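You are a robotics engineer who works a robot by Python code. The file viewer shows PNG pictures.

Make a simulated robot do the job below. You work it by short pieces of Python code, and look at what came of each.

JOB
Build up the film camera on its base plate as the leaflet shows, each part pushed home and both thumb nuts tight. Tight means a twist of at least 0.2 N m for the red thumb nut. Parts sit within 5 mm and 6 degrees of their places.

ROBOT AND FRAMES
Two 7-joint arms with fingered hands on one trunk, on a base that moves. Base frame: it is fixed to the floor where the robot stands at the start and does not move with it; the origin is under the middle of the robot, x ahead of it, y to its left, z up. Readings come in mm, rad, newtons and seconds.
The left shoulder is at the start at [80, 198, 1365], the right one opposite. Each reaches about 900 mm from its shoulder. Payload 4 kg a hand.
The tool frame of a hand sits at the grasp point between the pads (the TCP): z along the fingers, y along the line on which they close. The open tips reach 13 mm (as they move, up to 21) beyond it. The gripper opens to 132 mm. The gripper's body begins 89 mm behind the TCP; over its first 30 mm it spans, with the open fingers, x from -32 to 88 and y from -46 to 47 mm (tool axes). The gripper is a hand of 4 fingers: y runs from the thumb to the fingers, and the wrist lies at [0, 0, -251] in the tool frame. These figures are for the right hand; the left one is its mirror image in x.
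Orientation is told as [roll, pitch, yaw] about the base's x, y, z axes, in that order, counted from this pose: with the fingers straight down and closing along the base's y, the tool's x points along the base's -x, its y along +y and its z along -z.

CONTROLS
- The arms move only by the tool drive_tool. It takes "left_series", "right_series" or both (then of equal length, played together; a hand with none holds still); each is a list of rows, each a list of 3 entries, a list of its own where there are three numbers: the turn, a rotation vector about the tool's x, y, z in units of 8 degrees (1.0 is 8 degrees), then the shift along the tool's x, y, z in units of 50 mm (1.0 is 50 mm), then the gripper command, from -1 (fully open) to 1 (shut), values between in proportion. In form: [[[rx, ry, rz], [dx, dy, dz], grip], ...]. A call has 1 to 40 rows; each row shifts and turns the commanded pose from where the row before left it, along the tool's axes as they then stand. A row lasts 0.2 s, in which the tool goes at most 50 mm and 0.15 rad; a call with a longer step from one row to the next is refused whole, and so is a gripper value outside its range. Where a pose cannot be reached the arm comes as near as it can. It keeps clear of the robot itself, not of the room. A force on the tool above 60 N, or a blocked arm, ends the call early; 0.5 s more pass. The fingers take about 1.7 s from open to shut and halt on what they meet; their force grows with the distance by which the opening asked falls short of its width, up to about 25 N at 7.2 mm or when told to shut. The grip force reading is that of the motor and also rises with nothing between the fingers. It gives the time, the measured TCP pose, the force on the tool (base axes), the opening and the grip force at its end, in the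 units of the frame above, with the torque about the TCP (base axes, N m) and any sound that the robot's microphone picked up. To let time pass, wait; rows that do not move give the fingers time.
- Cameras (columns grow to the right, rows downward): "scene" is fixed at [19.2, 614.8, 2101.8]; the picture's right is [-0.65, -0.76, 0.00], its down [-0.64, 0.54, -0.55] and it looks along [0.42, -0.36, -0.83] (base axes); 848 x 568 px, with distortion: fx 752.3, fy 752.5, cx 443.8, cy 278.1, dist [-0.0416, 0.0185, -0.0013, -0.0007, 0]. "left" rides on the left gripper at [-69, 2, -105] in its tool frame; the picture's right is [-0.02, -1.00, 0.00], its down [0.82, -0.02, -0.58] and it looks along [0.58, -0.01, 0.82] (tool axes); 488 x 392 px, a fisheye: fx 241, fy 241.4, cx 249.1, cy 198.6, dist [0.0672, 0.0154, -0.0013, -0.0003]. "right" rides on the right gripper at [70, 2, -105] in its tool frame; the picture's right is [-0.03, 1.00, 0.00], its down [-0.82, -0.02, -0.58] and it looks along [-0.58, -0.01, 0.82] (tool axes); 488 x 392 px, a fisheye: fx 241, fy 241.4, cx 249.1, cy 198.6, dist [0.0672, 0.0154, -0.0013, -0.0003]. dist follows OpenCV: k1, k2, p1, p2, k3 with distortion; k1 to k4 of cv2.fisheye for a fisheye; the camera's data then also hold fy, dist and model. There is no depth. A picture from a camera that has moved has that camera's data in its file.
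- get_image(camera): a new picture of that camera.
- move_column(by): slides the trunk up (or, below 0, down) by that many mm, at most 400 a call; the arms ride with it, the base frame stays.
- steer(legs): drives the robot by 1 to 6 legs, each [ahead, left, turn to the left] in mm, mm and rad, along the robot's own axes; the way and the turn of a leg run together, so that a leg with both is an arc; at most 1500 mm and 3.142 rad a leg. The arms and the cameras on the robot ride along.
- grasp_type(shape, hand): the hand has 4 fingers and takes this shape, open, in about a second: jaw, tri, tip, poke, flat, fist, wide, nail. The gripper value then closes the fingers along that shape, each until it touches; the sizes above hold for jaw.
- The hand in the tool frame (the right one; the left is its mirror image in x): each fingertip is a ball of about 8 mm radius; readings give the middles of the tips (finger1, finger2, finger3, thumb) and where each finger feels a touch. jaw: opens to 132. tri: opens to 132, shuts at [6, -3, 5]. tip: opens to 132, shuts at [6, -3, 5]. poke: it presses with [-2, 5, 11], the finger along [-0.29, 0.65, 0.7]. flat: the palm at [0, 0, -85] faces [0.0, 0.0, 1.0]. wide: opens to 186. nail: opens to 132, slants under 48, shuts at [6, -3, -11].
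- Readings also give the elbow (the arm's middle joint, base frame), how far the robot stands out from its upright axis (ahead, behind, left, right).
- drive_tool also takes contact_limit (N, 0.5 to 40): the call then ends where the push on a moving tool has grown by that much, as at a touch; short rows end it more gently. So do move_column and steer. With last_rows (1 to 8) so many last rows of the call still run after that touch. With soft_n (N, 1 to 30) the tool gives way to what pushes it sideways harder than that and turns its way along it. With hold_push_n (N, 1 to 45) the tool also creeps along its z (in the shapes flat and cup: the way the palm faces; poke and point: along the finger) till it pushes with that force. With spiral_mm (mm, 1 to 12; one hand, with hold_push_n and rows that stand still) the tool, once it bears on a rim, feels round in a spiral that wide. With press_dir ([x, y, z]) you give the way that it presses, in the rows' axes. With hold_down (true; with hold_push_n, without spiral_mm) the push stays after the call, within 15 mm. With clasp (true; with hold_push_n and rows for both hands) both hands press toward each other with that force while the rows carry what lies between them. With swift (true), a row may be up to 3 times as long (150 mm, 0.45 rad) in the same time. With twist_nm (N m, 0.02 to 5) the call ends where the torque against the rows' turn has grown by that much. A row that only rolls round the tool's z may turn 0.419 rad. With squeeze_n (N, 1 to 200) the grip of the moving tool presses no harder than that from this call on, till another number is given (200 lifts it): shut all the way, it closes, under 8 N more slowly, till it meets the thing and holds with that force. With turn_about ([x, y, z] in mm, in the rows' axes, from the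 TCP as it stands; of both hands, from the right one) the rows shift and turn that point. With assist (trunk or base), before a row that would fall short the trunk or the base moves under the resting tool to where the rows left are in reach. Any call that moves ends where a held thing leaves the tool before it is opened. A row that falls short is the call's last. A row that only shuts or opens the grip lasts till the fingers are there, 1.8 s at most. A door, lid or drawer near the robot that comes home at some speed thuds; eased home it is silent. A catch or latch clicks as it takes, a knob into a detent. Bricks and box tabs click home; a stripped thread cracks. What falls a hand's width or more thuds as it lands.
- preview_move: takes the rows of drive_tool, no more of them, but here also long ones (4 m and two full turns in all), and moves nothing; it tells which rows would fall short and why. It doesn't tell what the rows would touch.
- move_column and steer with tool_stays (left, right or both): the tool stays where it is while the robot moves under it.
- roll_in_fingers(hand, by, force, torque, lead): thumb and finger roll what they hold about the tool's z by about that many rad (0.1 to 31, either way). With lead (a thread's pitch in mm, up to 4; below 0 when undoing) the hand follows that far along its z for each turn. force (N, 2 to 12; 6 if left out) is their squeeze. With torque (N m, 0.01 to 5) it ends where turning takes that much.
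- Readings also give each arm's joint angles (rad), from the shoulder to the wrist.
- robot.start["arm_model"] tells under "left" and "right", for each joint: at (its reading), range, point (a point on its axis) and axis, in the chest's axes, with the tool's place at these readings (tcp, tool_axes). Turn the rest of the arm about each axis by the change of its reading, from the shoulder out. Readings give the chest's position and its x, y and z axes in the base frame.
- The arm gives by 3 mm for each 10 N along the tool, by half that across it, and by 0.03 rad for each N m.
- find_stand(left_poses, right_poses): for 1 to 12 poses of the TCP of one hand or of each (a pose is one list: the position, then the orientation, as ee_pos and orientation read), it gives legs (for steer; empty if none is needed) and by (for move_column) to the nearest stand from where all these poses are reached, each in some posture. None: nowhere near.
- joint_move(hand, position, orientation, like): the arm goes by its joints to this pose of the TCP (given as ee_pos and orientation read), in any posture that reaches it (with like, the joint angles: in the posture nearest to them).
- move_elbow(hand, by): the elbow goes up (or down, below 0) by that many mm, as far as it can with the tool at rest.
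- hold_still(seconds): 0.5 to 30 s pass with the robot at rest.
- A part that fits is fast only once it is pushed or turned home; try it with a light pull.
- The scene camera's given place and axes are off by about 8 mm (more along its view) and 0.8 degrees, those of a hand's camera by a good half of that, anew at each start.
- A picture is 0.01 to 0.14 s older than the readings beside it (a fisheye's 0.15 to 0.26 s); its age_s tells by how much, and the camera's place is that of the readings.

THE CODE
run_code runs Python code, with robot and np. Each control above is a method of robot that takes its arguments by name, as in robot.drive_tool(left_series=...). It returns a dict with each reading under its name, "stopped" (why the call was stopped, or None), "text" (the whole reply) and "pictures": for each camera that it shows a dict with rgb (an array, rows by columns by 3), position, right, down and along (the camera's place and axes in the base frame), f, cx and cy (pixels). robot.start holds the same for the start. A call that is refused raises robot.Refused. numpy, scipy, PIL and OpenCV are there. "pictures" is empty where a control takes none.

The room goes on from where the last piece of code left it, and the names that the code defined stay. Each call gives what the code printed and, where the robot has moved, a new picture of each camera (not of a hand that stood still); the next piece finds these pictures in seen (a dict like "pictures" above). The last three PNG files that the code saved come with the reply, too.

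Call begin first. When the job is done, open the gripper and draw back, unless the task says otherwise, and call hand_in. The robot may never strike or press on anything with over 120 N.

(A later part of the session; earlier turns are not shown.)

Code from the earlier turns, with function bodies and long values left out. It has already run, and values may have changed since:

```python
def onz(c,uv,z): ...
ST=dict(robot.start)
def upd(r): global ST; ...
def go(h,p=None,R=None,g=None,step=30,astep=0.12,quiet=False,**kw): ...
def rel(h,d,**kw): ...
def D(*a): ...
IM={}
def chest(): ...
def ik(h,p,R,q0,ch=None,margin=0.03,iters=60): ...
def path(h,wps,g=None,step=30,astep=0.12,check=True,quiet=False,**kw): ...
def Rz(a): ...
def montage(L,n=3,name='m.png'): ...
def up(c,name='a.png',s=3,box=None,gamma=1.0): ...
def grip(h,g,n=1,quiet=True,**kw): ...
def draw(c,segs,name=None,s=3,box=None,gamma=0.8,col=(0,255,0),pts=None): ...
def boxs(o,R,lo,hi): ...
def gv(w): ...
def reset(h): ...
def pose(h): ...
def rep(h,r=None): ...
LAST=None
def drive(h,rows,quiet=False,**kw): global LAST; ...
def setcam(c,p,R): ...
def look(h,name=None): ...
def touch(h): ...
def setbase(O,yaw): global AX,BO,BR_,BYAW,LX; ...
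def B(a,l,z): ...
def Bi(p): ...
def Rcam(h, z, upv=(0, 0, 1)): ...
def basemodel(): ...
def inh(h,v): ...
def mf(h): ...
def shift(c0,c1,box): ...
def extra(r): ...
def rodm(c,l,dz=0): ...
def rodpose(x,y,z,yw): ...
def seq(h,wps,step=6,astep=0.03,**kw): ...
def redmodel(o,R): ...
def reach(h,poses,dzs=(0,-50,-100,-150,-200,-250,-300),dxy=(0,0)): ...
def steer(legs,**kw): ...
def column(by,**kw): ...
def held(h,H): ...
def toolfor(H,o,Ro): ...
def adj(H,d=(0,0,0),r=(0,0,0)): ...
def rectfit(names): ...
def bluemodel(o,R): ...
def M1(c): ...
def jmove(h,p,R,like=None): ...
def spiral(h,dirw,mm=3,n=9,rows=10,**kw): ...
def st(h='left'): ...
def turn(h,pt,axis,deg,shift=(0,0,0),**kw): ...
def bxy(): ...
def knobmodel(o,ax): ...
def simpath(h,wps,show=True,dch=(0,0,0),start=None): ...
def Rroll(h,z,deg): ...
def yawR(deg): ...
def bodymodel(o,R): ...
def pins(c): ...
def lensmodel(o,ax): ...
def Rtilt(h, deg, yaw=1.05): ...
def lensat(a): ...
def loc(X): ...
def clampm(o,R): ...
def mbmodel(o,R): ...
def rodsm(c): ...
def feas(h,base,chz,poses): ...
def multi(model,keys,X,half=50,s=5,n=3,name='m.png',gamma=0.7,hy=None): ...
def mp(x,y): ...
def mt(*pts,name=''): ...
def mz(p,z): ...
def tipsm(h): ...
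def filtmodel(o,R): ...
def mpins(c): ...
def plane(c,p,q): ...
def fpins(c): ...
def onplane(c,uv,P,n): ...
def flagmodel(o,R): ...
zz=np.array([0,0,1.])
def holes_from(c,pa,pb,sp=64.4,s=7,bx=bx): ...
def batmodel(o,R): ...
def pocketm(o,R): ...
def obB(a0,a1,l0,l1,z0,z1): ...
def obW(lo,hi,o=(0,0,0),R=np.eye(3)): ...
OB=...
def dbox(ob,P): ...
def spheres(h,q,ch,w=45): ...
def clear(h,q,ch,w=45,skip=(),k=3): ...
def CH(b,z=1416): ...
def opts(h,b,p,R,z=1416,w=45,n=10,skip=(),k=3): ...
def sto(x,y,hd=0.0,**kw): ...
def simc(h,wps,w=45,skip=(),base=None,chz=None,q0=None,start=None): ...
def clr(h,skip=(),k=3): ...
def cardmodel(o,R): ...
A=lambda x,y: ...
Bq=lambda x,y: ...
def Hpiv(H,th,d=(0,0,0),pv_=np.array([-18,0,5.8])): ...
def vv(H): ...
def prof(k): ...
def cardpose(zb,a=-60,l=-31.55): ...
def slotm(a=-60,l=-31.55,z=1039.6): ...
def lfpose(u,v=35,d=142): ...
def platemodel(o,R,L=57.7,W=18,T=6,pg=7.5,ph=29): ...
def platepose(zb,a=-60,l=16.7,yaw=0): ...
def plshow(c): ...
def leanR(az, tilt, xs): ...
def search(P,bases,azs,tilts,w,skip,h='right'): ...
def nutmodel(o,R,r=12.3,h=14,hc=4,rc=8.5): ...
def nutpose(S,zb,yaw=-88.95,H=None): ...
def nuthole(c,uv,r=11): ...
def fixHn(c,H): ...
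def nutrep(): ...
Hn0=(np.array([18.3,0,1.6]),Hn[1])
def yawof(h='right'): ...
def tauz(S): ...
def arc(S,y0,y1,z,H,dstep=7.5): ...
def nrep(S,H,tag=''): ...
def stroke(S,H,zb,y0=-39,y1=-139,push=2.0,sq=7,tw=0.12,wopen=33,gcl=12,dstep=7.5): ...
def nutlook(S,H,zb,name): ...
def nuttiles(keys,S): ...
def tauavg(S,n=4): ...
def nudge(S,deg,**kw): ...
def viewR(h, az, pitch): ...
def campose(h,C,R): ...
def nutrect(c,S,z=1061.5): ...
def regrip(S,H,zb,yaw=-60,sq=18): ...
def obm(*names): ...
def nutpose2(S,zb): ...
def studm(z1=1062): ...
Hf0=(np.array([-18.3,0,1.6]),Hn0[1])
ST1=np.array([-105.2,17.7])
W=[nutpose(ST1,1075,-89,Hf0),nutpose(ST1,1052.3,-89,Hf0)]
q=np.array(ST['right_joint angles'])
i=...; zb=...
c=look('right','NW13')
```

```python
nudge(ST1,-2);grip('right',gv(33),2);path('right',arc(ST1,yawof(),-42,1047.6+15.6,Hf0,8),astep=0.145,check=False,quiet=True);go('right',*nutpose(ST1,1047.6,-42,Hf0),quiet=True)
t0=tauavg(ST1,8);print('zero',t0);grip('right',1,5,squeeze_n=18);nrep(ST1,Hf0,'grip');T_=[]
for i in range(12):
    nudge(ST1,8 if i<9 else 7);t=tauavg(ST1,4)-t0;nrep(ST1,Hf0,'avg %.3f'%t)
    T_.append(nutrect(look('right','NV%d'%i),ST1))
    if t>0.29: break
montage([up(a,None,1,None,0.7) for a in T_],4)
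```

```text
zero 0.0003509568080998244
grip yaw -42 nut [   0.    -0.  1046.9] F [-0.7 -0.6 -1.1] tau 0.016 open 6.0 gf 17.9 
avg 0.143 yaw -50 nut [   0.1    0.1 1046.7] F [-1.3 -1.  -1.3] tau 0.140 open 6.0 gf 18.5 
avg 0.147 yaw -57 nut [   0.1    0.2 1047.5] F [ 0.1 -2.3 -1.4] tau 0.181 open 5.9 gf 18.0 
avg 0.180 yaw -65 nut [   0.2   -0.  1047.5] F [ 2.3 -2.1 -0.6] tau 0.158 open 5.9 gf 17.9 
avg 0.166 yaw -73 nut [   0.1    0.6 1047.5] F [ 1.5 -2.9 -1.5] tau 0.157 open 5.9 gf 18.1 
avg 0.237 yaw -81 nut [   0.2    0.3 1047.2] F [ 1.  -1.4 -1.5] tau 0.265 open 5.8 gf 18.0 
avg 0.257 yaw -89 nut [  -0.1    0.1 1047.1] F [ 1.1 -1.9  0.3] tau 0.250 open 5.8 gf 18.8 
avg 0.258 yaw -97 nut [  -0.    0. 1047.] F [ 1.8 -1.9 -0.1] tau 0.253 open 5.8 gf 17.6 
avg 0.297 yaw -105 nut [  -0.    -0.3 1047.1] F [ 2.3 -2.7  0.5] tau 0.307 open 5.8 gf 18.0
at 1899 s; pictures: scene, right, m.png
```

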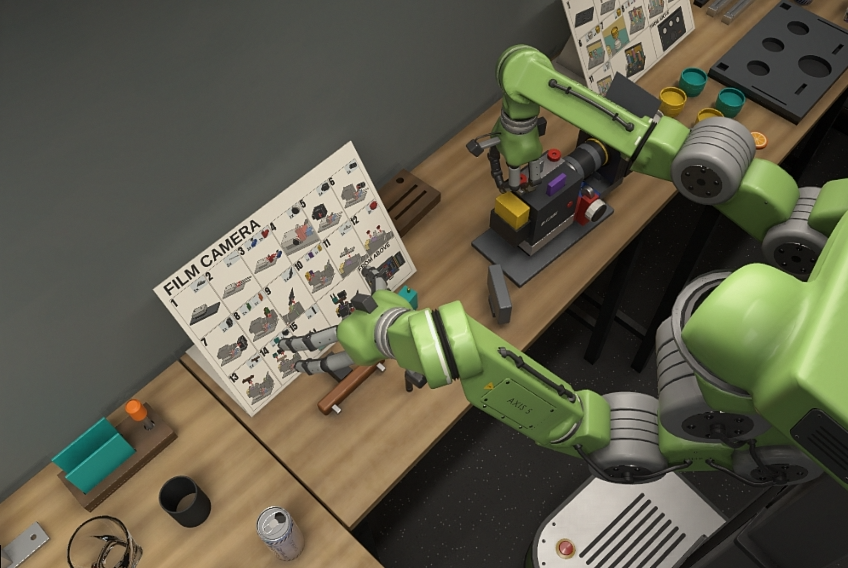

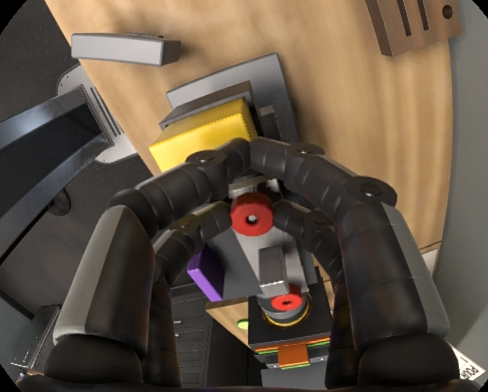

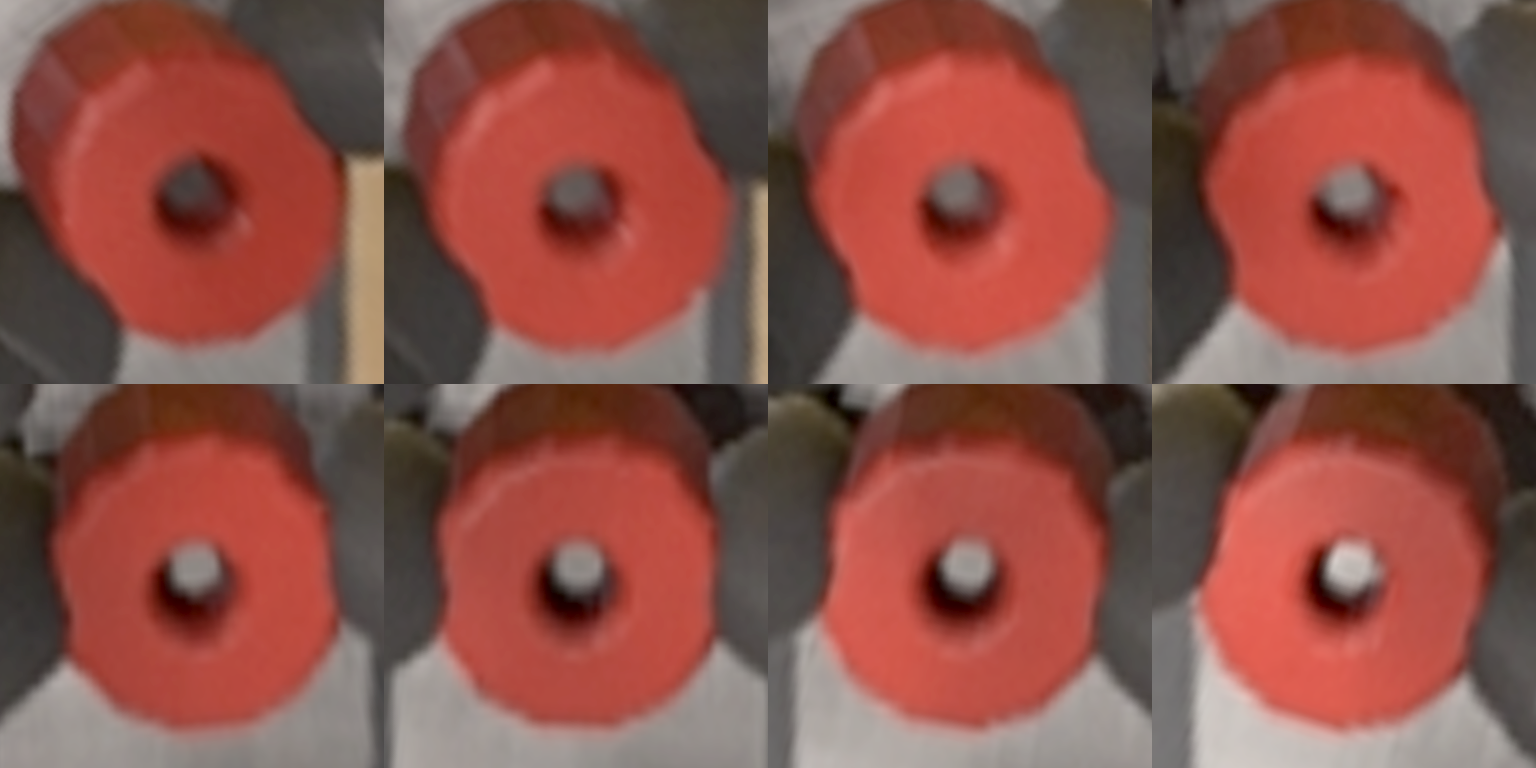

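```python
nudge(ST1,-5);grip('right',gv(34),3,squeeze_n=200);go('right',*nutpose(ST1,1105,-89,Hf0),step=12,quiet=True);look('right','TP1')
OB['nutR']=obB(-118,-93,5,30,1046,1064)
path('right',[((570,20,1130),D(0,0,-50)),((560,20,1130),D(0,0,5.8))],g=gv(50),quiet=True)
sto(0,340);clr('left');clr('right');look('right','HA0')
R6=D(0,0,5.8)
path('right',[((540,300,1010),R6)],quiet=True);look('right','HA1')
path('right',[((560,400,1000),R6)],quiet=True);look('right','HA2')
path('right',[((585,357,950),R6)],quiet=True);c=look('right','HA3');clr('right')
multi([],['HA1','HA2','HA3','PL0'],(565,355,880),half=130,hy=75,s=3,n=2)
```

```text
base [-1.0, 335.3, -0.006] chest [2.8, 338.0, 1396.9] stop None
left t 1905.9 p [ 482.   747.5 1243.3] z [0.752, 0.091, -0.652] x [0.648, 0.073, 0.758] F [-0.6  0.3 -0.2] T [-0.02  0.02 -0.02] open 130.6 gf 0.1 stop None
right t 1905.9 p [ 593.9  294.1 1063.5] z [0.001, -0.002, -1.0] x [0.201, 0.98, -0.002] F [0.  0.5 1.2] T [-0.04 -0.01  0.02] open 50.3 gf 0.0 stop None
left [ 0.74 -0.71  1.68  1.44  1.12 -2.02 -1.3 ] [(212, 'can', 'elbow'), (220, 'can', 'fore'), (262, 'cup', 'f-18tip')]
right [-0.3   0.41  1.3   0.03  0.75 -2.15  1.24] [(114, 'leaf', 'f+18'), (114, 'leaf', 'f+18tip'), (124, 'leaf', 'f-18')]
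right [-0.34  0.05  1.29  0.47  0.82 -2.27 -0.51] [(90, 'ant2', 'f+18tip'), (94, 'teal', 'f-18tip'), (104, 'teal', 'f-18')]
at 1913 s; pictures: scene, right, left, m.png
```

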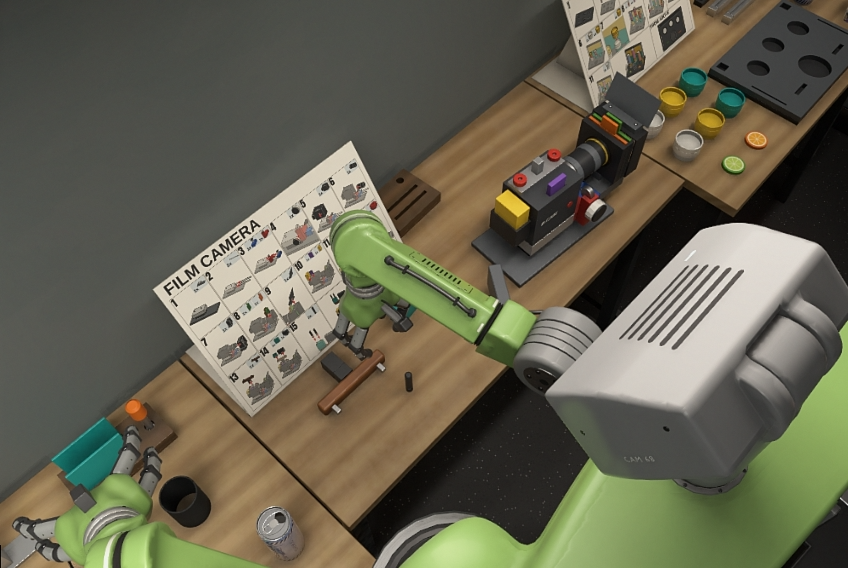

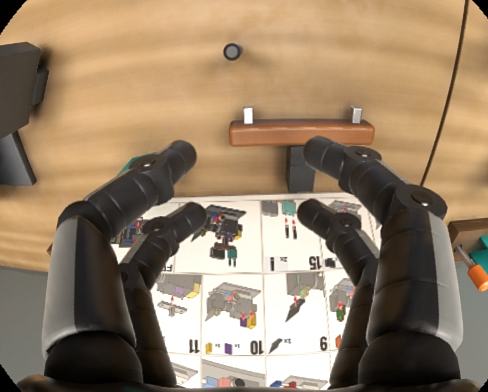

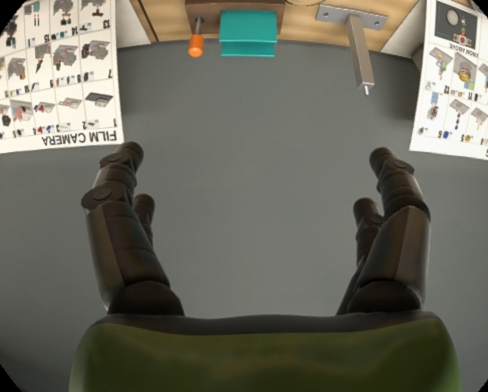

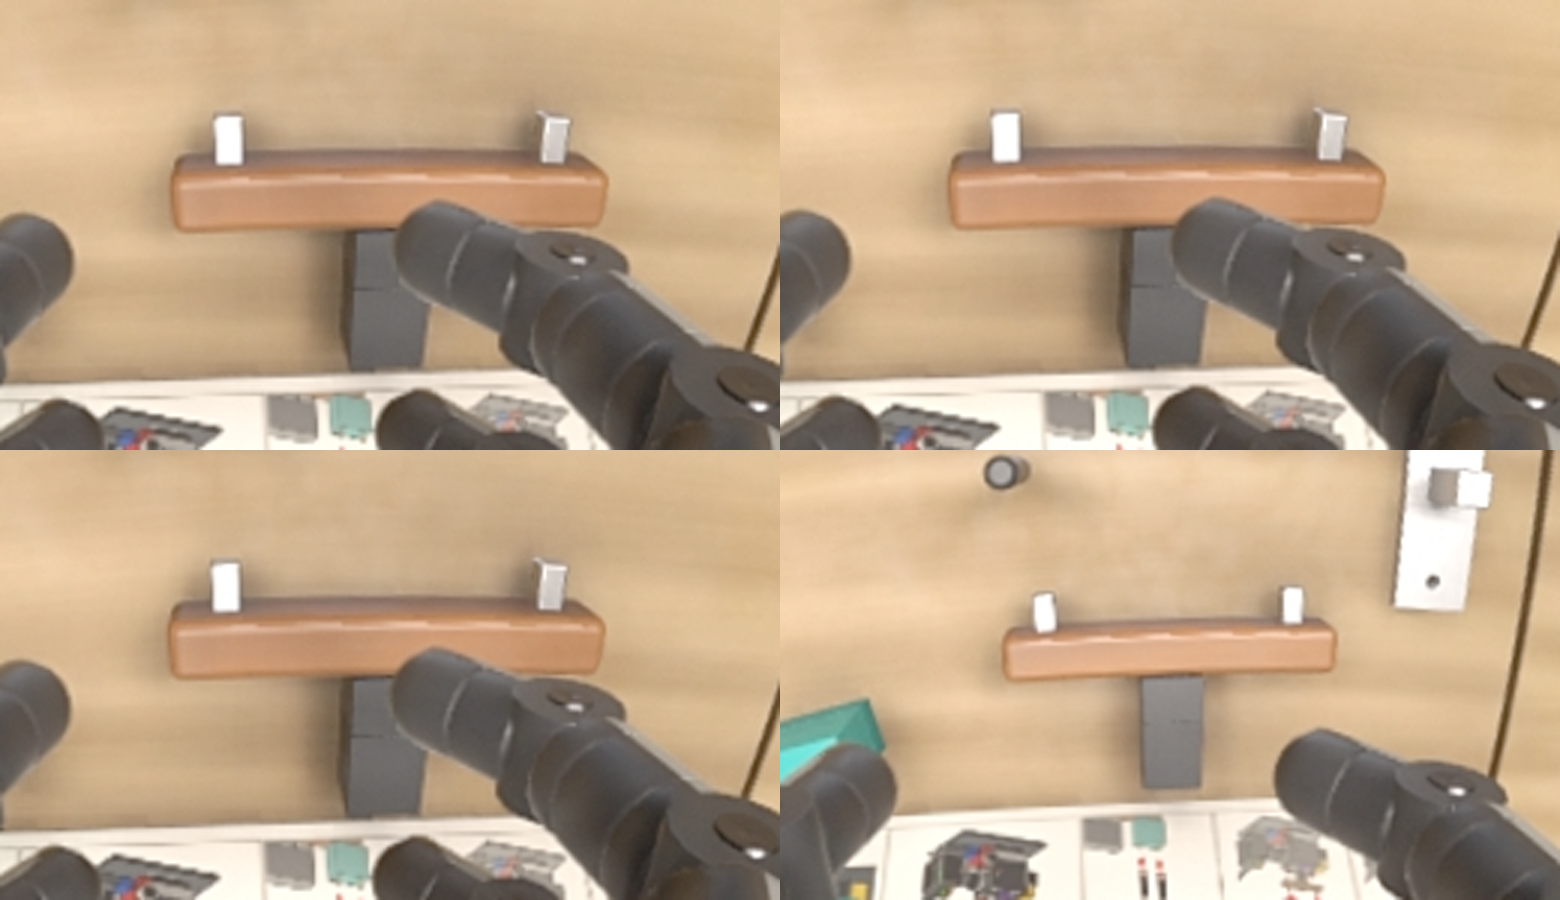

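```python
print(LAST['stopped']); print(LAST['text']); print(pose('right'))
for k in['TP1','HA0','HA1','HA2','HA3']: print(k,np.round(IM[k]['position']))
c=look('scene','S7');up(c,'a.png',5,(460,60,680,290),0.8);up(IM['TP1'],'b.png',2)
```

```text
stopped in row 1 (left hand): the arm was blocked (arm near the robot's body); the commanded pose is now the measured one
t: 1912.2
left_ee_pos: [481.4, 744.6, 1243.7]
left_orientation: [-0.007, 0.858, -3.033]
left_force: [0.6, 0.4, 0.6]
left_wrist_torque: [0.03, 0.02, -0.04]
left_opening: 130.6
left_grasp_force: 0.0
left_shape: jaw
left_fingertips: [[-18.3, 74.4, 4.9], [18.1, 74.1, 5.3], [17.9, -73.5, 5.7], [-19.3, -73.3, 4.6]]
left_joint angles: [0.74, -0.705, 1.679, 1.44, 1.122, -2.016, -1.3]
left_elbow: [118.4, 569.4, 1205.9]
right_ee_pos: [540.4, 299.1, 1010.3]
right_orientation: [0.0, 0.0, 0.099]
right_force: [-0.4, -0.1, 0.9]
right_wrist_torque: [-0.01, -0.01, 0.03]
right_opening: 50.3
right_grasp_force: 0.1
right_shape: jaw
right_fingertips: [[17.8, 33.6, 5.7], [-18.4, 32.6, 5.0], [-17.4, -33.6, 5.1], [18.0, -33.0, 5.6]]
right_joint angles: [-0.342, 0.054, 1.29, 0.468, 0.822, -2.274, -0.511]
right_elbow: [248.4, 198.8, 1224.6]
right joints allow a turn about the tool's z of: [3.665, -2.967]
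trunk travel left (down, up): [-806.0, 34.0]
robot x, y, heading: [-1.0, 335.2, -0.006]
stands out: [598.0, 275.0, 497.0, 283.0]
chest position: [4.0, 337.6, 1396.5]
chest axes: [[1.0, -0.0075, -0.0018], [0.0074, 1.0, -0.0008], [0.0018, 0.0008, 1.0]]
stops so far: 5
stopped in row 1 (left hand): the arm was blocked (arm near the robot's body); the commanded pose is now the measured one
(array([ 540.07,  298.89, 1010.26]), array([[-1. , -0.1,  0. ],
       [-0.1,  1. , -0. ],
       [-0. , -0. , -1. ]]))
TP1 [ 608.    4. 1161.]
HA0 [ 610.  358. 1162.]
HA1 [ 474.  295. 1108.]
HA2 [ 474.  295. 1109.]
HA3 [ 474.  295. 1109.]
at 1913 s; pictures: a.png, b.png
```

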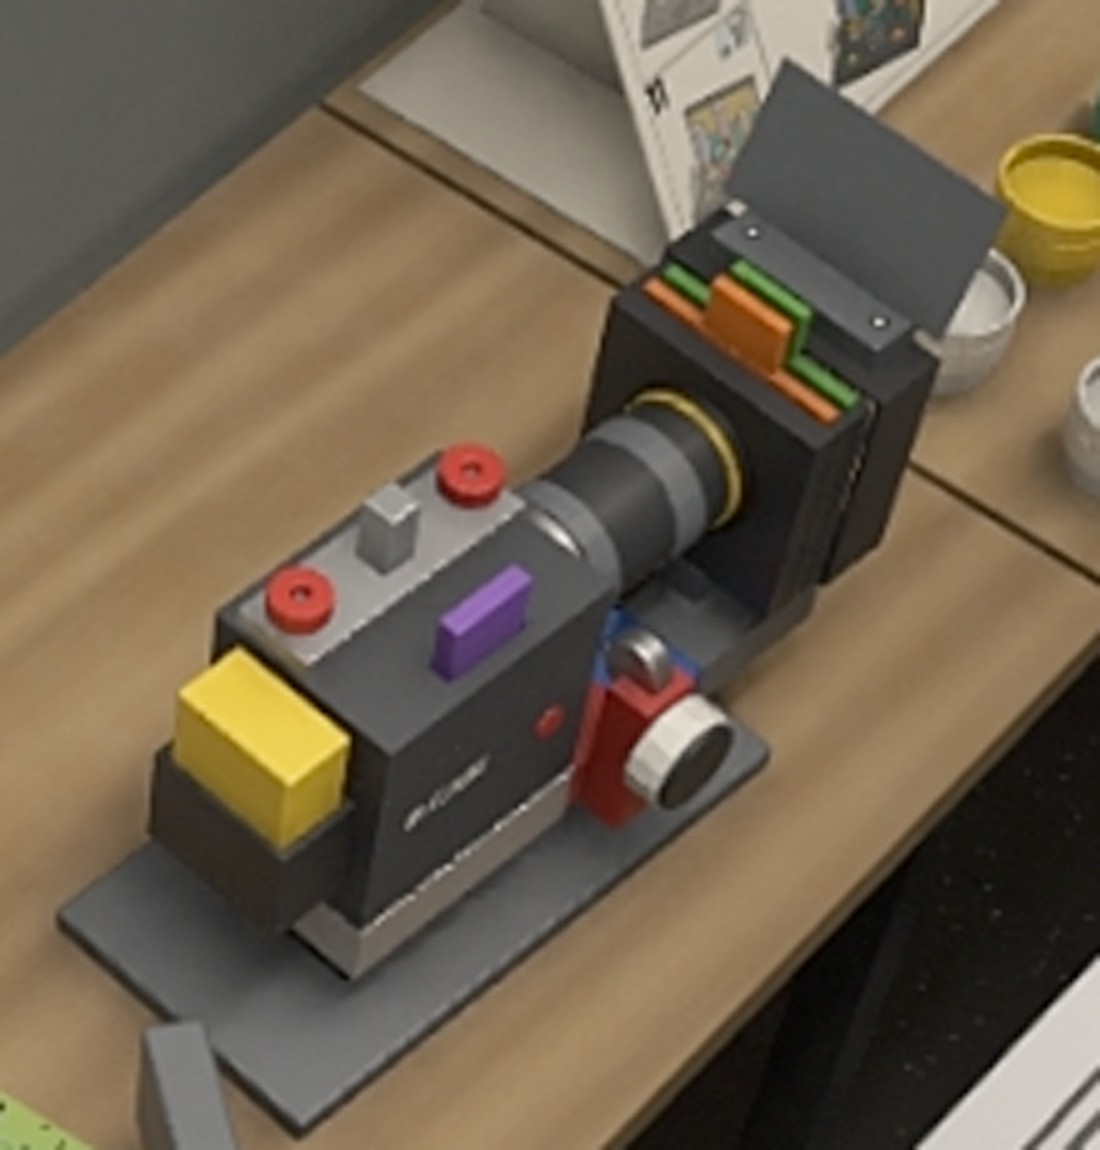

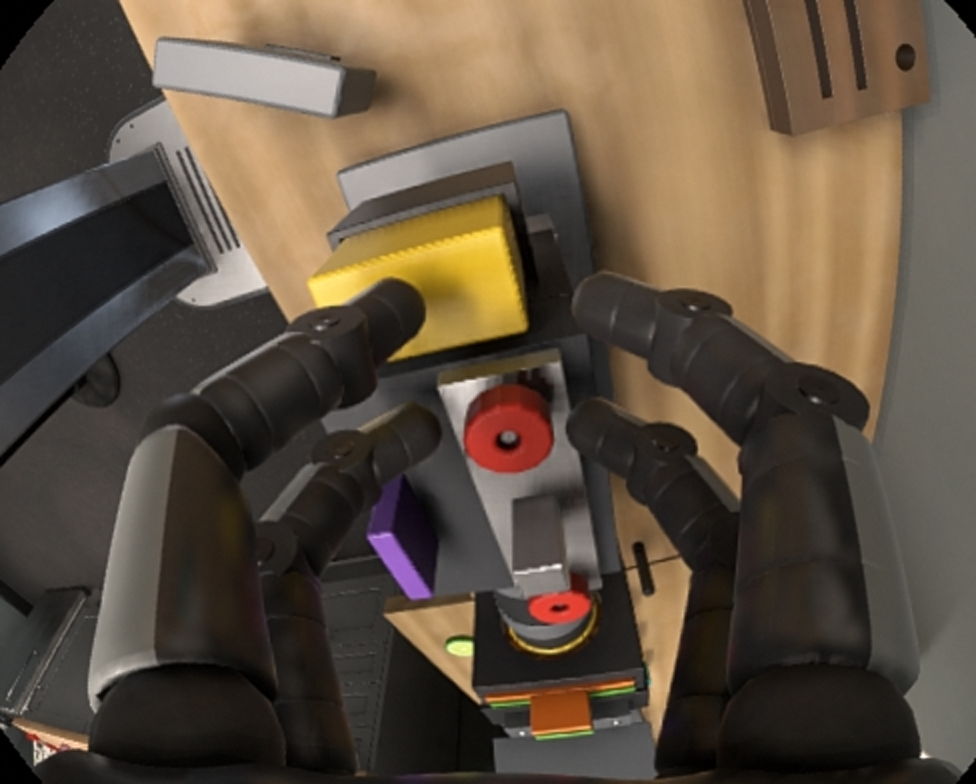

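```python
_drive0=drive
def drive(h,rows,quiet=False,**kw):
    r=_drive0(h,rows,quiet=quiet,**kw)
    if r['stopped'] and 'as much as was asked' not in r['stopped'] and 'amount asked' not in r['stopped']: raise RuntimeError(r['stopped'])
    return r
def elbow(h,by):
    r=upd(robot.move_elbow(hand=h,by=by));extra(r);reset(h);print(h,ST[h+'_joint angles'],ST[h+'_elbow'],r['stopped']);return r
elbow('left',-50);clr('left')
```

```text
left [0.74, -0.705, 1.679, 1.44, 1.122, -2.016, -1.3] [118.4, 569.4, 1205.9] None
left [ 0.74 -0.7   1.68  1.44  1.12 -2.02 -1.3 ] [(211, 'can', 'elbow'), (219, 'can', 'fore'), (263, 'cup', 'f-18tip')]
at 1914 s; pictures: scene
```

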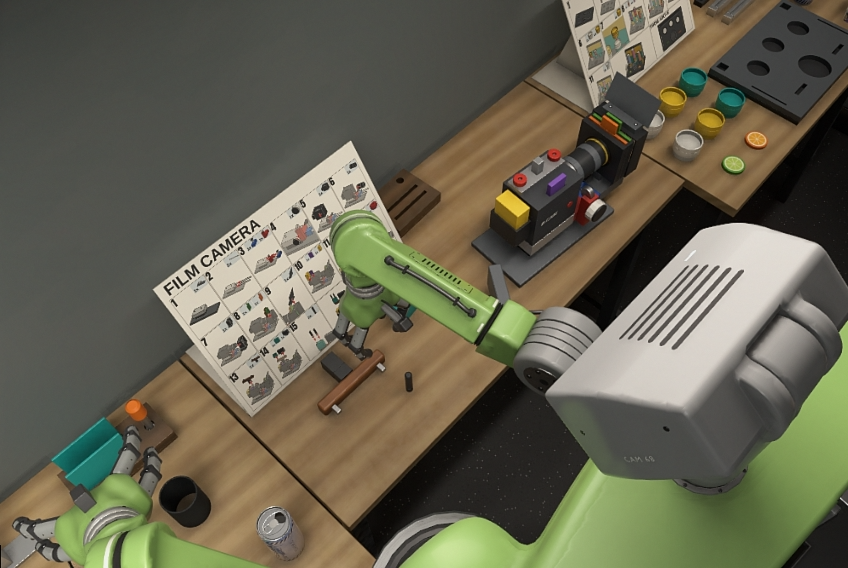

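```python
p,R=pose('left');W=[(p+[70,-20,-15],R)];simc('left',W,130);path('left',W,step=15);clr('left');print(ST['left_elbow'])
elbow('left',-50)
```

```text
[ 0.55 -0.49  1.57  1.29  0.92 -1.89 -1.26] err 0.0 m6 1.89 [(187, 'can', 'elbow'), (195, 'can', 'fore'), (221, 'wall', 'f+18tip')]
left t 1915.7 p [ 551.6  724.4 1229.2] z [0.751, 0.089, -0.654] x [0.65, 0.071, 0.757] F [-0.4 -0.7 -0.4] T [-0.01  0.02 -0.04] open 130.6 gf 0.1 stop None
left [ 0.55 -0.49  1.57  1.29  0.92 -1.89 -1.26] [(186, 'can', 'elbow'), (194, 'can', 'fore'), (222, 'wall', 'f+18tip')]
[153.3, 578.8, 1200.4]
left [0.546, -0.49, 1.571, 1.293, 0.92, -1.894, -1.257] [153.3, 578.8, 1200.4] None
at 1917 s; pictures: scene, left
```

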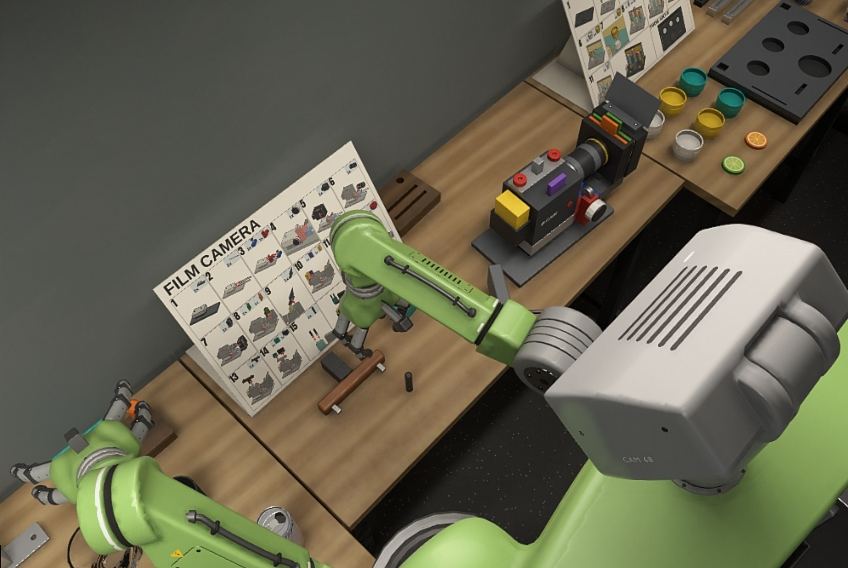

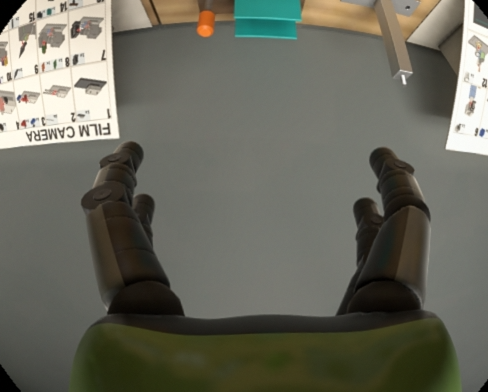

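```python
path('right',[((560,420,1000),R6)],g=gv(70));look('right','HA2')
path('right',[((585,357,945),R6)]);c=look('right','HA3');clr('right')
HP=dict(sw=13.5,sl=54,bl=75,bw=13.5,bh=22,pg=5,ph=17,pa=55)
def handlemodel(o,R,P=None):  # origin: centre of socket end; x along the bar, z up the stem
    P=P or HP;S=boxs(o,R,(-P['sw'],-P['sw'],0),(P['sw'],P['sw'],P['sl']))+boxs(o,R,(-P['bl'],-P['bw'],P['sl']),(P['bl'],P['bw'],P['sl']+P['bh']))
    for s in(-1,1): S+=boxs(o,R,(s*P['pa']-P['pg'],-P['pg'],P['sl']+P['bh']),(s*P['pa']+P['pg'],P['pg'],P['sl']+P['bh']+P['ph']))
    return S
def Rhl(d): 
    u=Rz(d)[:,0];return np.column_stack([np.cross(-zz,-u),-zz,-u])
Rh=Rhl(5.8);print(np.linalg.det(Rh));Oh=np.array([590.9,357.6,874.5])+Rz(5.8)[:,0]*27
multi(handlemodel(Oh,Rh),['HA1','HA2','HA3','PL0'],(565,355,880),half=130,hy=80,s=3,n=2)
```

```text
right t 1918.2 p [ 559.3  420.  1000.2] z [0.0, -0.001, -1.0] x [-0.995, -0.1, 0.0] F [ 0.  -0.5  0.2] T [ 0.07 -0.04 -0.04] open 69.1 gf 0.2 stop None
right t 1919.7 p [585.4 356.6 945.1] z [-0.0, 0.0, -1.0] x [-0.995, -0.101, -0.0] F [-0.1  1.3  0.1] T [ 0.01 -0.04  0.07] open 69.1 gf 0.1 stop None
right [-0.41  0.44  0.81  0.32  0.62 -1.91 -0.65] [(45, 'handle', 'f+18tip'), (45, 'handle', 'f-18tip'), (62, 'handle', 'f+18')]
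1.0
at 1920 s; pictures: scene, right, m.png
```

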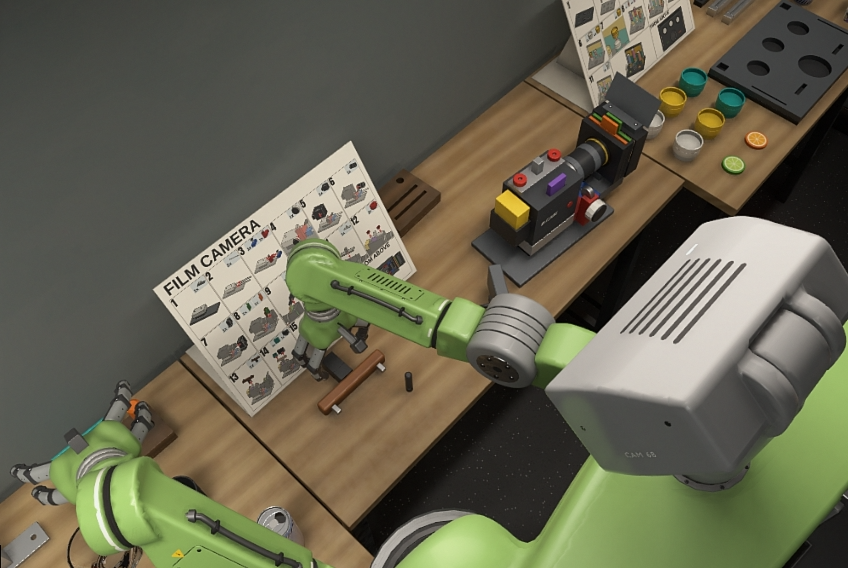

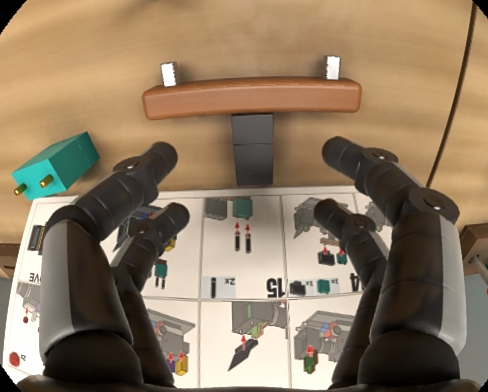

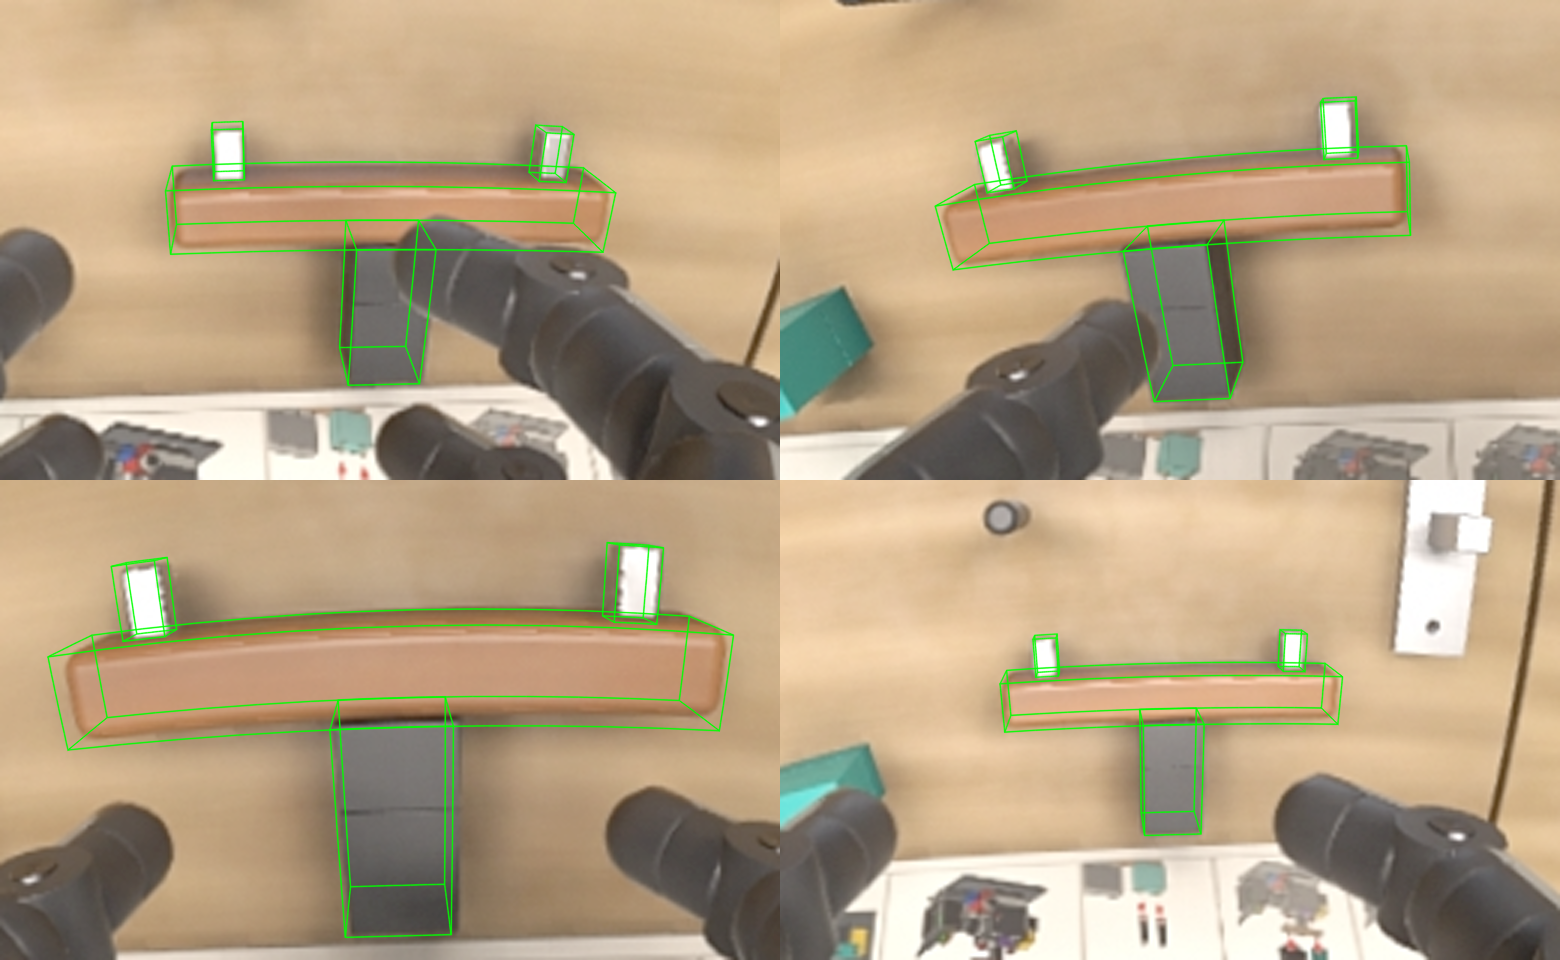

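```python
multi([],['HA1','HA2','HA3','PL0'],(590,357,888),half=40,hy=48,s=8,n=4,gamma=0.6)
```

```text
at 1920 s; pictures: none, as the robot has not moved
```

```python
multi([],['HA1','HA2','HA3','PL0'],(590,357,888),half=45,hy=45,s=8,n=2,gamma=0.6)
```

```text
at 1920 s; pictures: m.png
```

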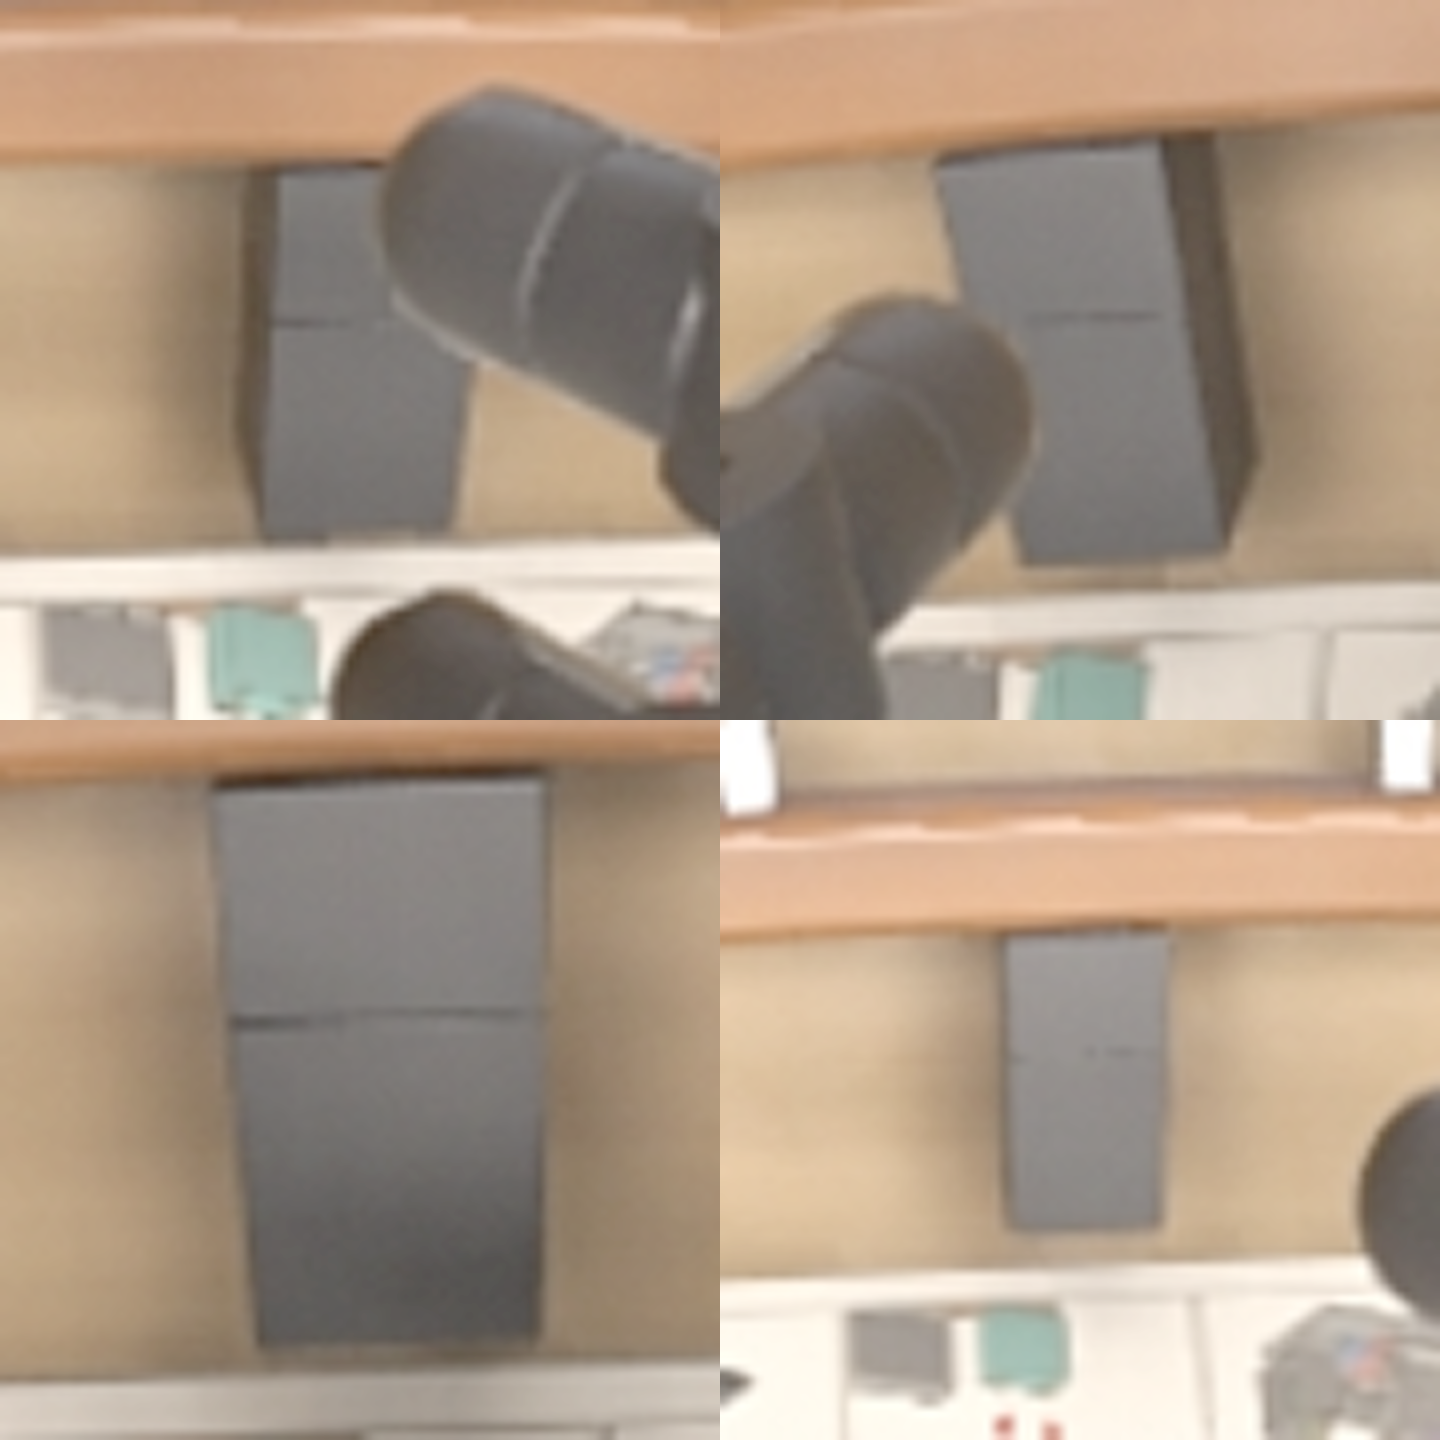

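```python
eL=mt((260,540),(1020,566),(256,1350),(1006,1233),name='endL');eR=mt((452,535),(1226,553),(542,1343),(1164,1230),name='endR')
bL=mt((279,174),(935,168),(213,794),(1003,938),name='barL');bR=mt((1158,143),(547,779),(1171,934),name='barR')
sL=mt((272,322),(230,1022),(1004,1058),name='seamL');sR=mt((1185,316),(547,1012),(1168,1052),name='seamR')
print(np.linalg.norm(eL-eR),np.linalg.norm(bL-bR),np.linalg.norm((eL+eR-bL-bR)/2));d=eL+eR-bL-bR;print(np.degrees(np.arctan2(d[1],d[0])),np.degrees(np.arcsin(d[2]/np.linalg.norm(d))))
print(onz(*mp(1258,462),861),onz(*mp(236,420),861))
```

```text
endL [618.7 347.1 888.3] e 1.7
endR [615.4 374.5 888.9] e 1.3
barL [565.  341.4 888. ] e 1.8
barR [561.  368.6 890.8] e 1.3
seamL [587.  344.  884.3] e 0.9
seamR [581.8 370.8 890.2] e 1.4
27.554733777010657 27.608428437380354 54.40198723586246
6.13001955440777 -0.813095387530749
[616.46 373.76 861.  ] [615.93 346.87 861.  ]
at 1920 s; pictures: none, as the robot has not moved
```

```python
HP=dict(sw=13.7,sl=54.4,bl=73.5,bw=12,bh=22,pg=4.8,ph=16.5,pa=55)
Rh=Rhl(6.1);Oh=np.array([617.0,360.8,874.9]);R6=D(0,0,6.1)
ph=Oh+Rh[:,2]*25.8;ph[2]=879.5+5.3;print(ph)
go('right',ph+[0,0,25],R6,g=gv(44),step=15,quiet=True);go('right',ph+[0,0,25],R6,quiet=True);go('right',ph,R6,step=4,contact_limit=2.5);go('right',ph,R6,quiet=True);mf('right');clr('right',('handle','table'))
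c=look('right','HA4');a1=draw(c,handlemodel(Oh,Rh),None,3,(90,40,410,260),0.7)
grip('right',1,3,squeeze_n=14);rep('right');print(touch('right'));mf('right')
c=look('right','HA5');p,R=pose('right');Hh=(R.T@(Oh-p),R.T@Rh);print(Hh);a2=draw(c,handlemodel(Oh,Rh),None,3,(90,40,410,260),0.7)
rel('right',[0,0,15],step=5);mf('right');c=look('right','HA6');a3=draw(c,handlemodel(*held('right',Hh)),None,3,(90,40,410,260),0.7);montage([a1,a2,a3],2);print(touch('right'))
```

```text
[591.35 358.06 884.8 ]
right t 1923.6 p [591.1 358.6 884.5] z [-0.001, -0.0, -1.0] x [-0.994, -0.107, 0.001] F [ 0.9  0.3 -0.3] T [ 0.01 -0.04  0.01] open 43.8 gf 0.1 stop None
meanF [ 0.12 -0.13 -0.06] T [-0.03  0.01 -0.02] B [-543.2   26.1  885. ]
right [-0.41  0.6   0.51  0.28  0.51 -1.67 -0.77] [(35, 'leaf', 'f-18tip'), (42, 'leaf', 'f-18'), (69, 'leaf', 'f+18tip')]
right t 1926.5 p [591.3 358.5 884.9] z [-0.001, 0.0, -1.0] x [-0.994, -0.108, 0.001] F [0.2 0.  0.3] T [-0.02  0.01  0.05] open 25.3 gf 13.9 stop None
{'right_touch': [[18.2, 12.2, 3.9], [-18.1, 14.0, 5.1], [-18.1, -14.5, 4.7], [19.0, -15.1, 5.0]]}
meanF [-0.1  0.  -0.1] T [-0.01 -0.05 -0.01] B [-543.5   26.   884.9]
(array([-25.93,  -0.59,   9.85]), array([[-0., -0.,  1.],
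       [ 1., -0.,  0.],
       [ 0.,  1.,  0.]]))
right t 1928.5 p [591.2 358.5 899.7] z [-0.001, 0.001, -1.0] x [-0.994, -0.109, 0.0] F [ 0.6 -0.6 -2.3] T [ 0.01 -0.07 -0.02] open 25.3 gf 14.7 stop None
meanF [ 0.27 -0.54 -1.61] T [ 0.   -0.08  0.  ] B [-543.4   25.9  899.7]
{'right_touch': [[18.3, 13.3, 4.7], [-17.8, 13.5, 5.1], [-17.6, -14.9, 4.7], [19.2, -14.7, 5.5]]}
at 1929 s; pictures: scene, right, m.png
```

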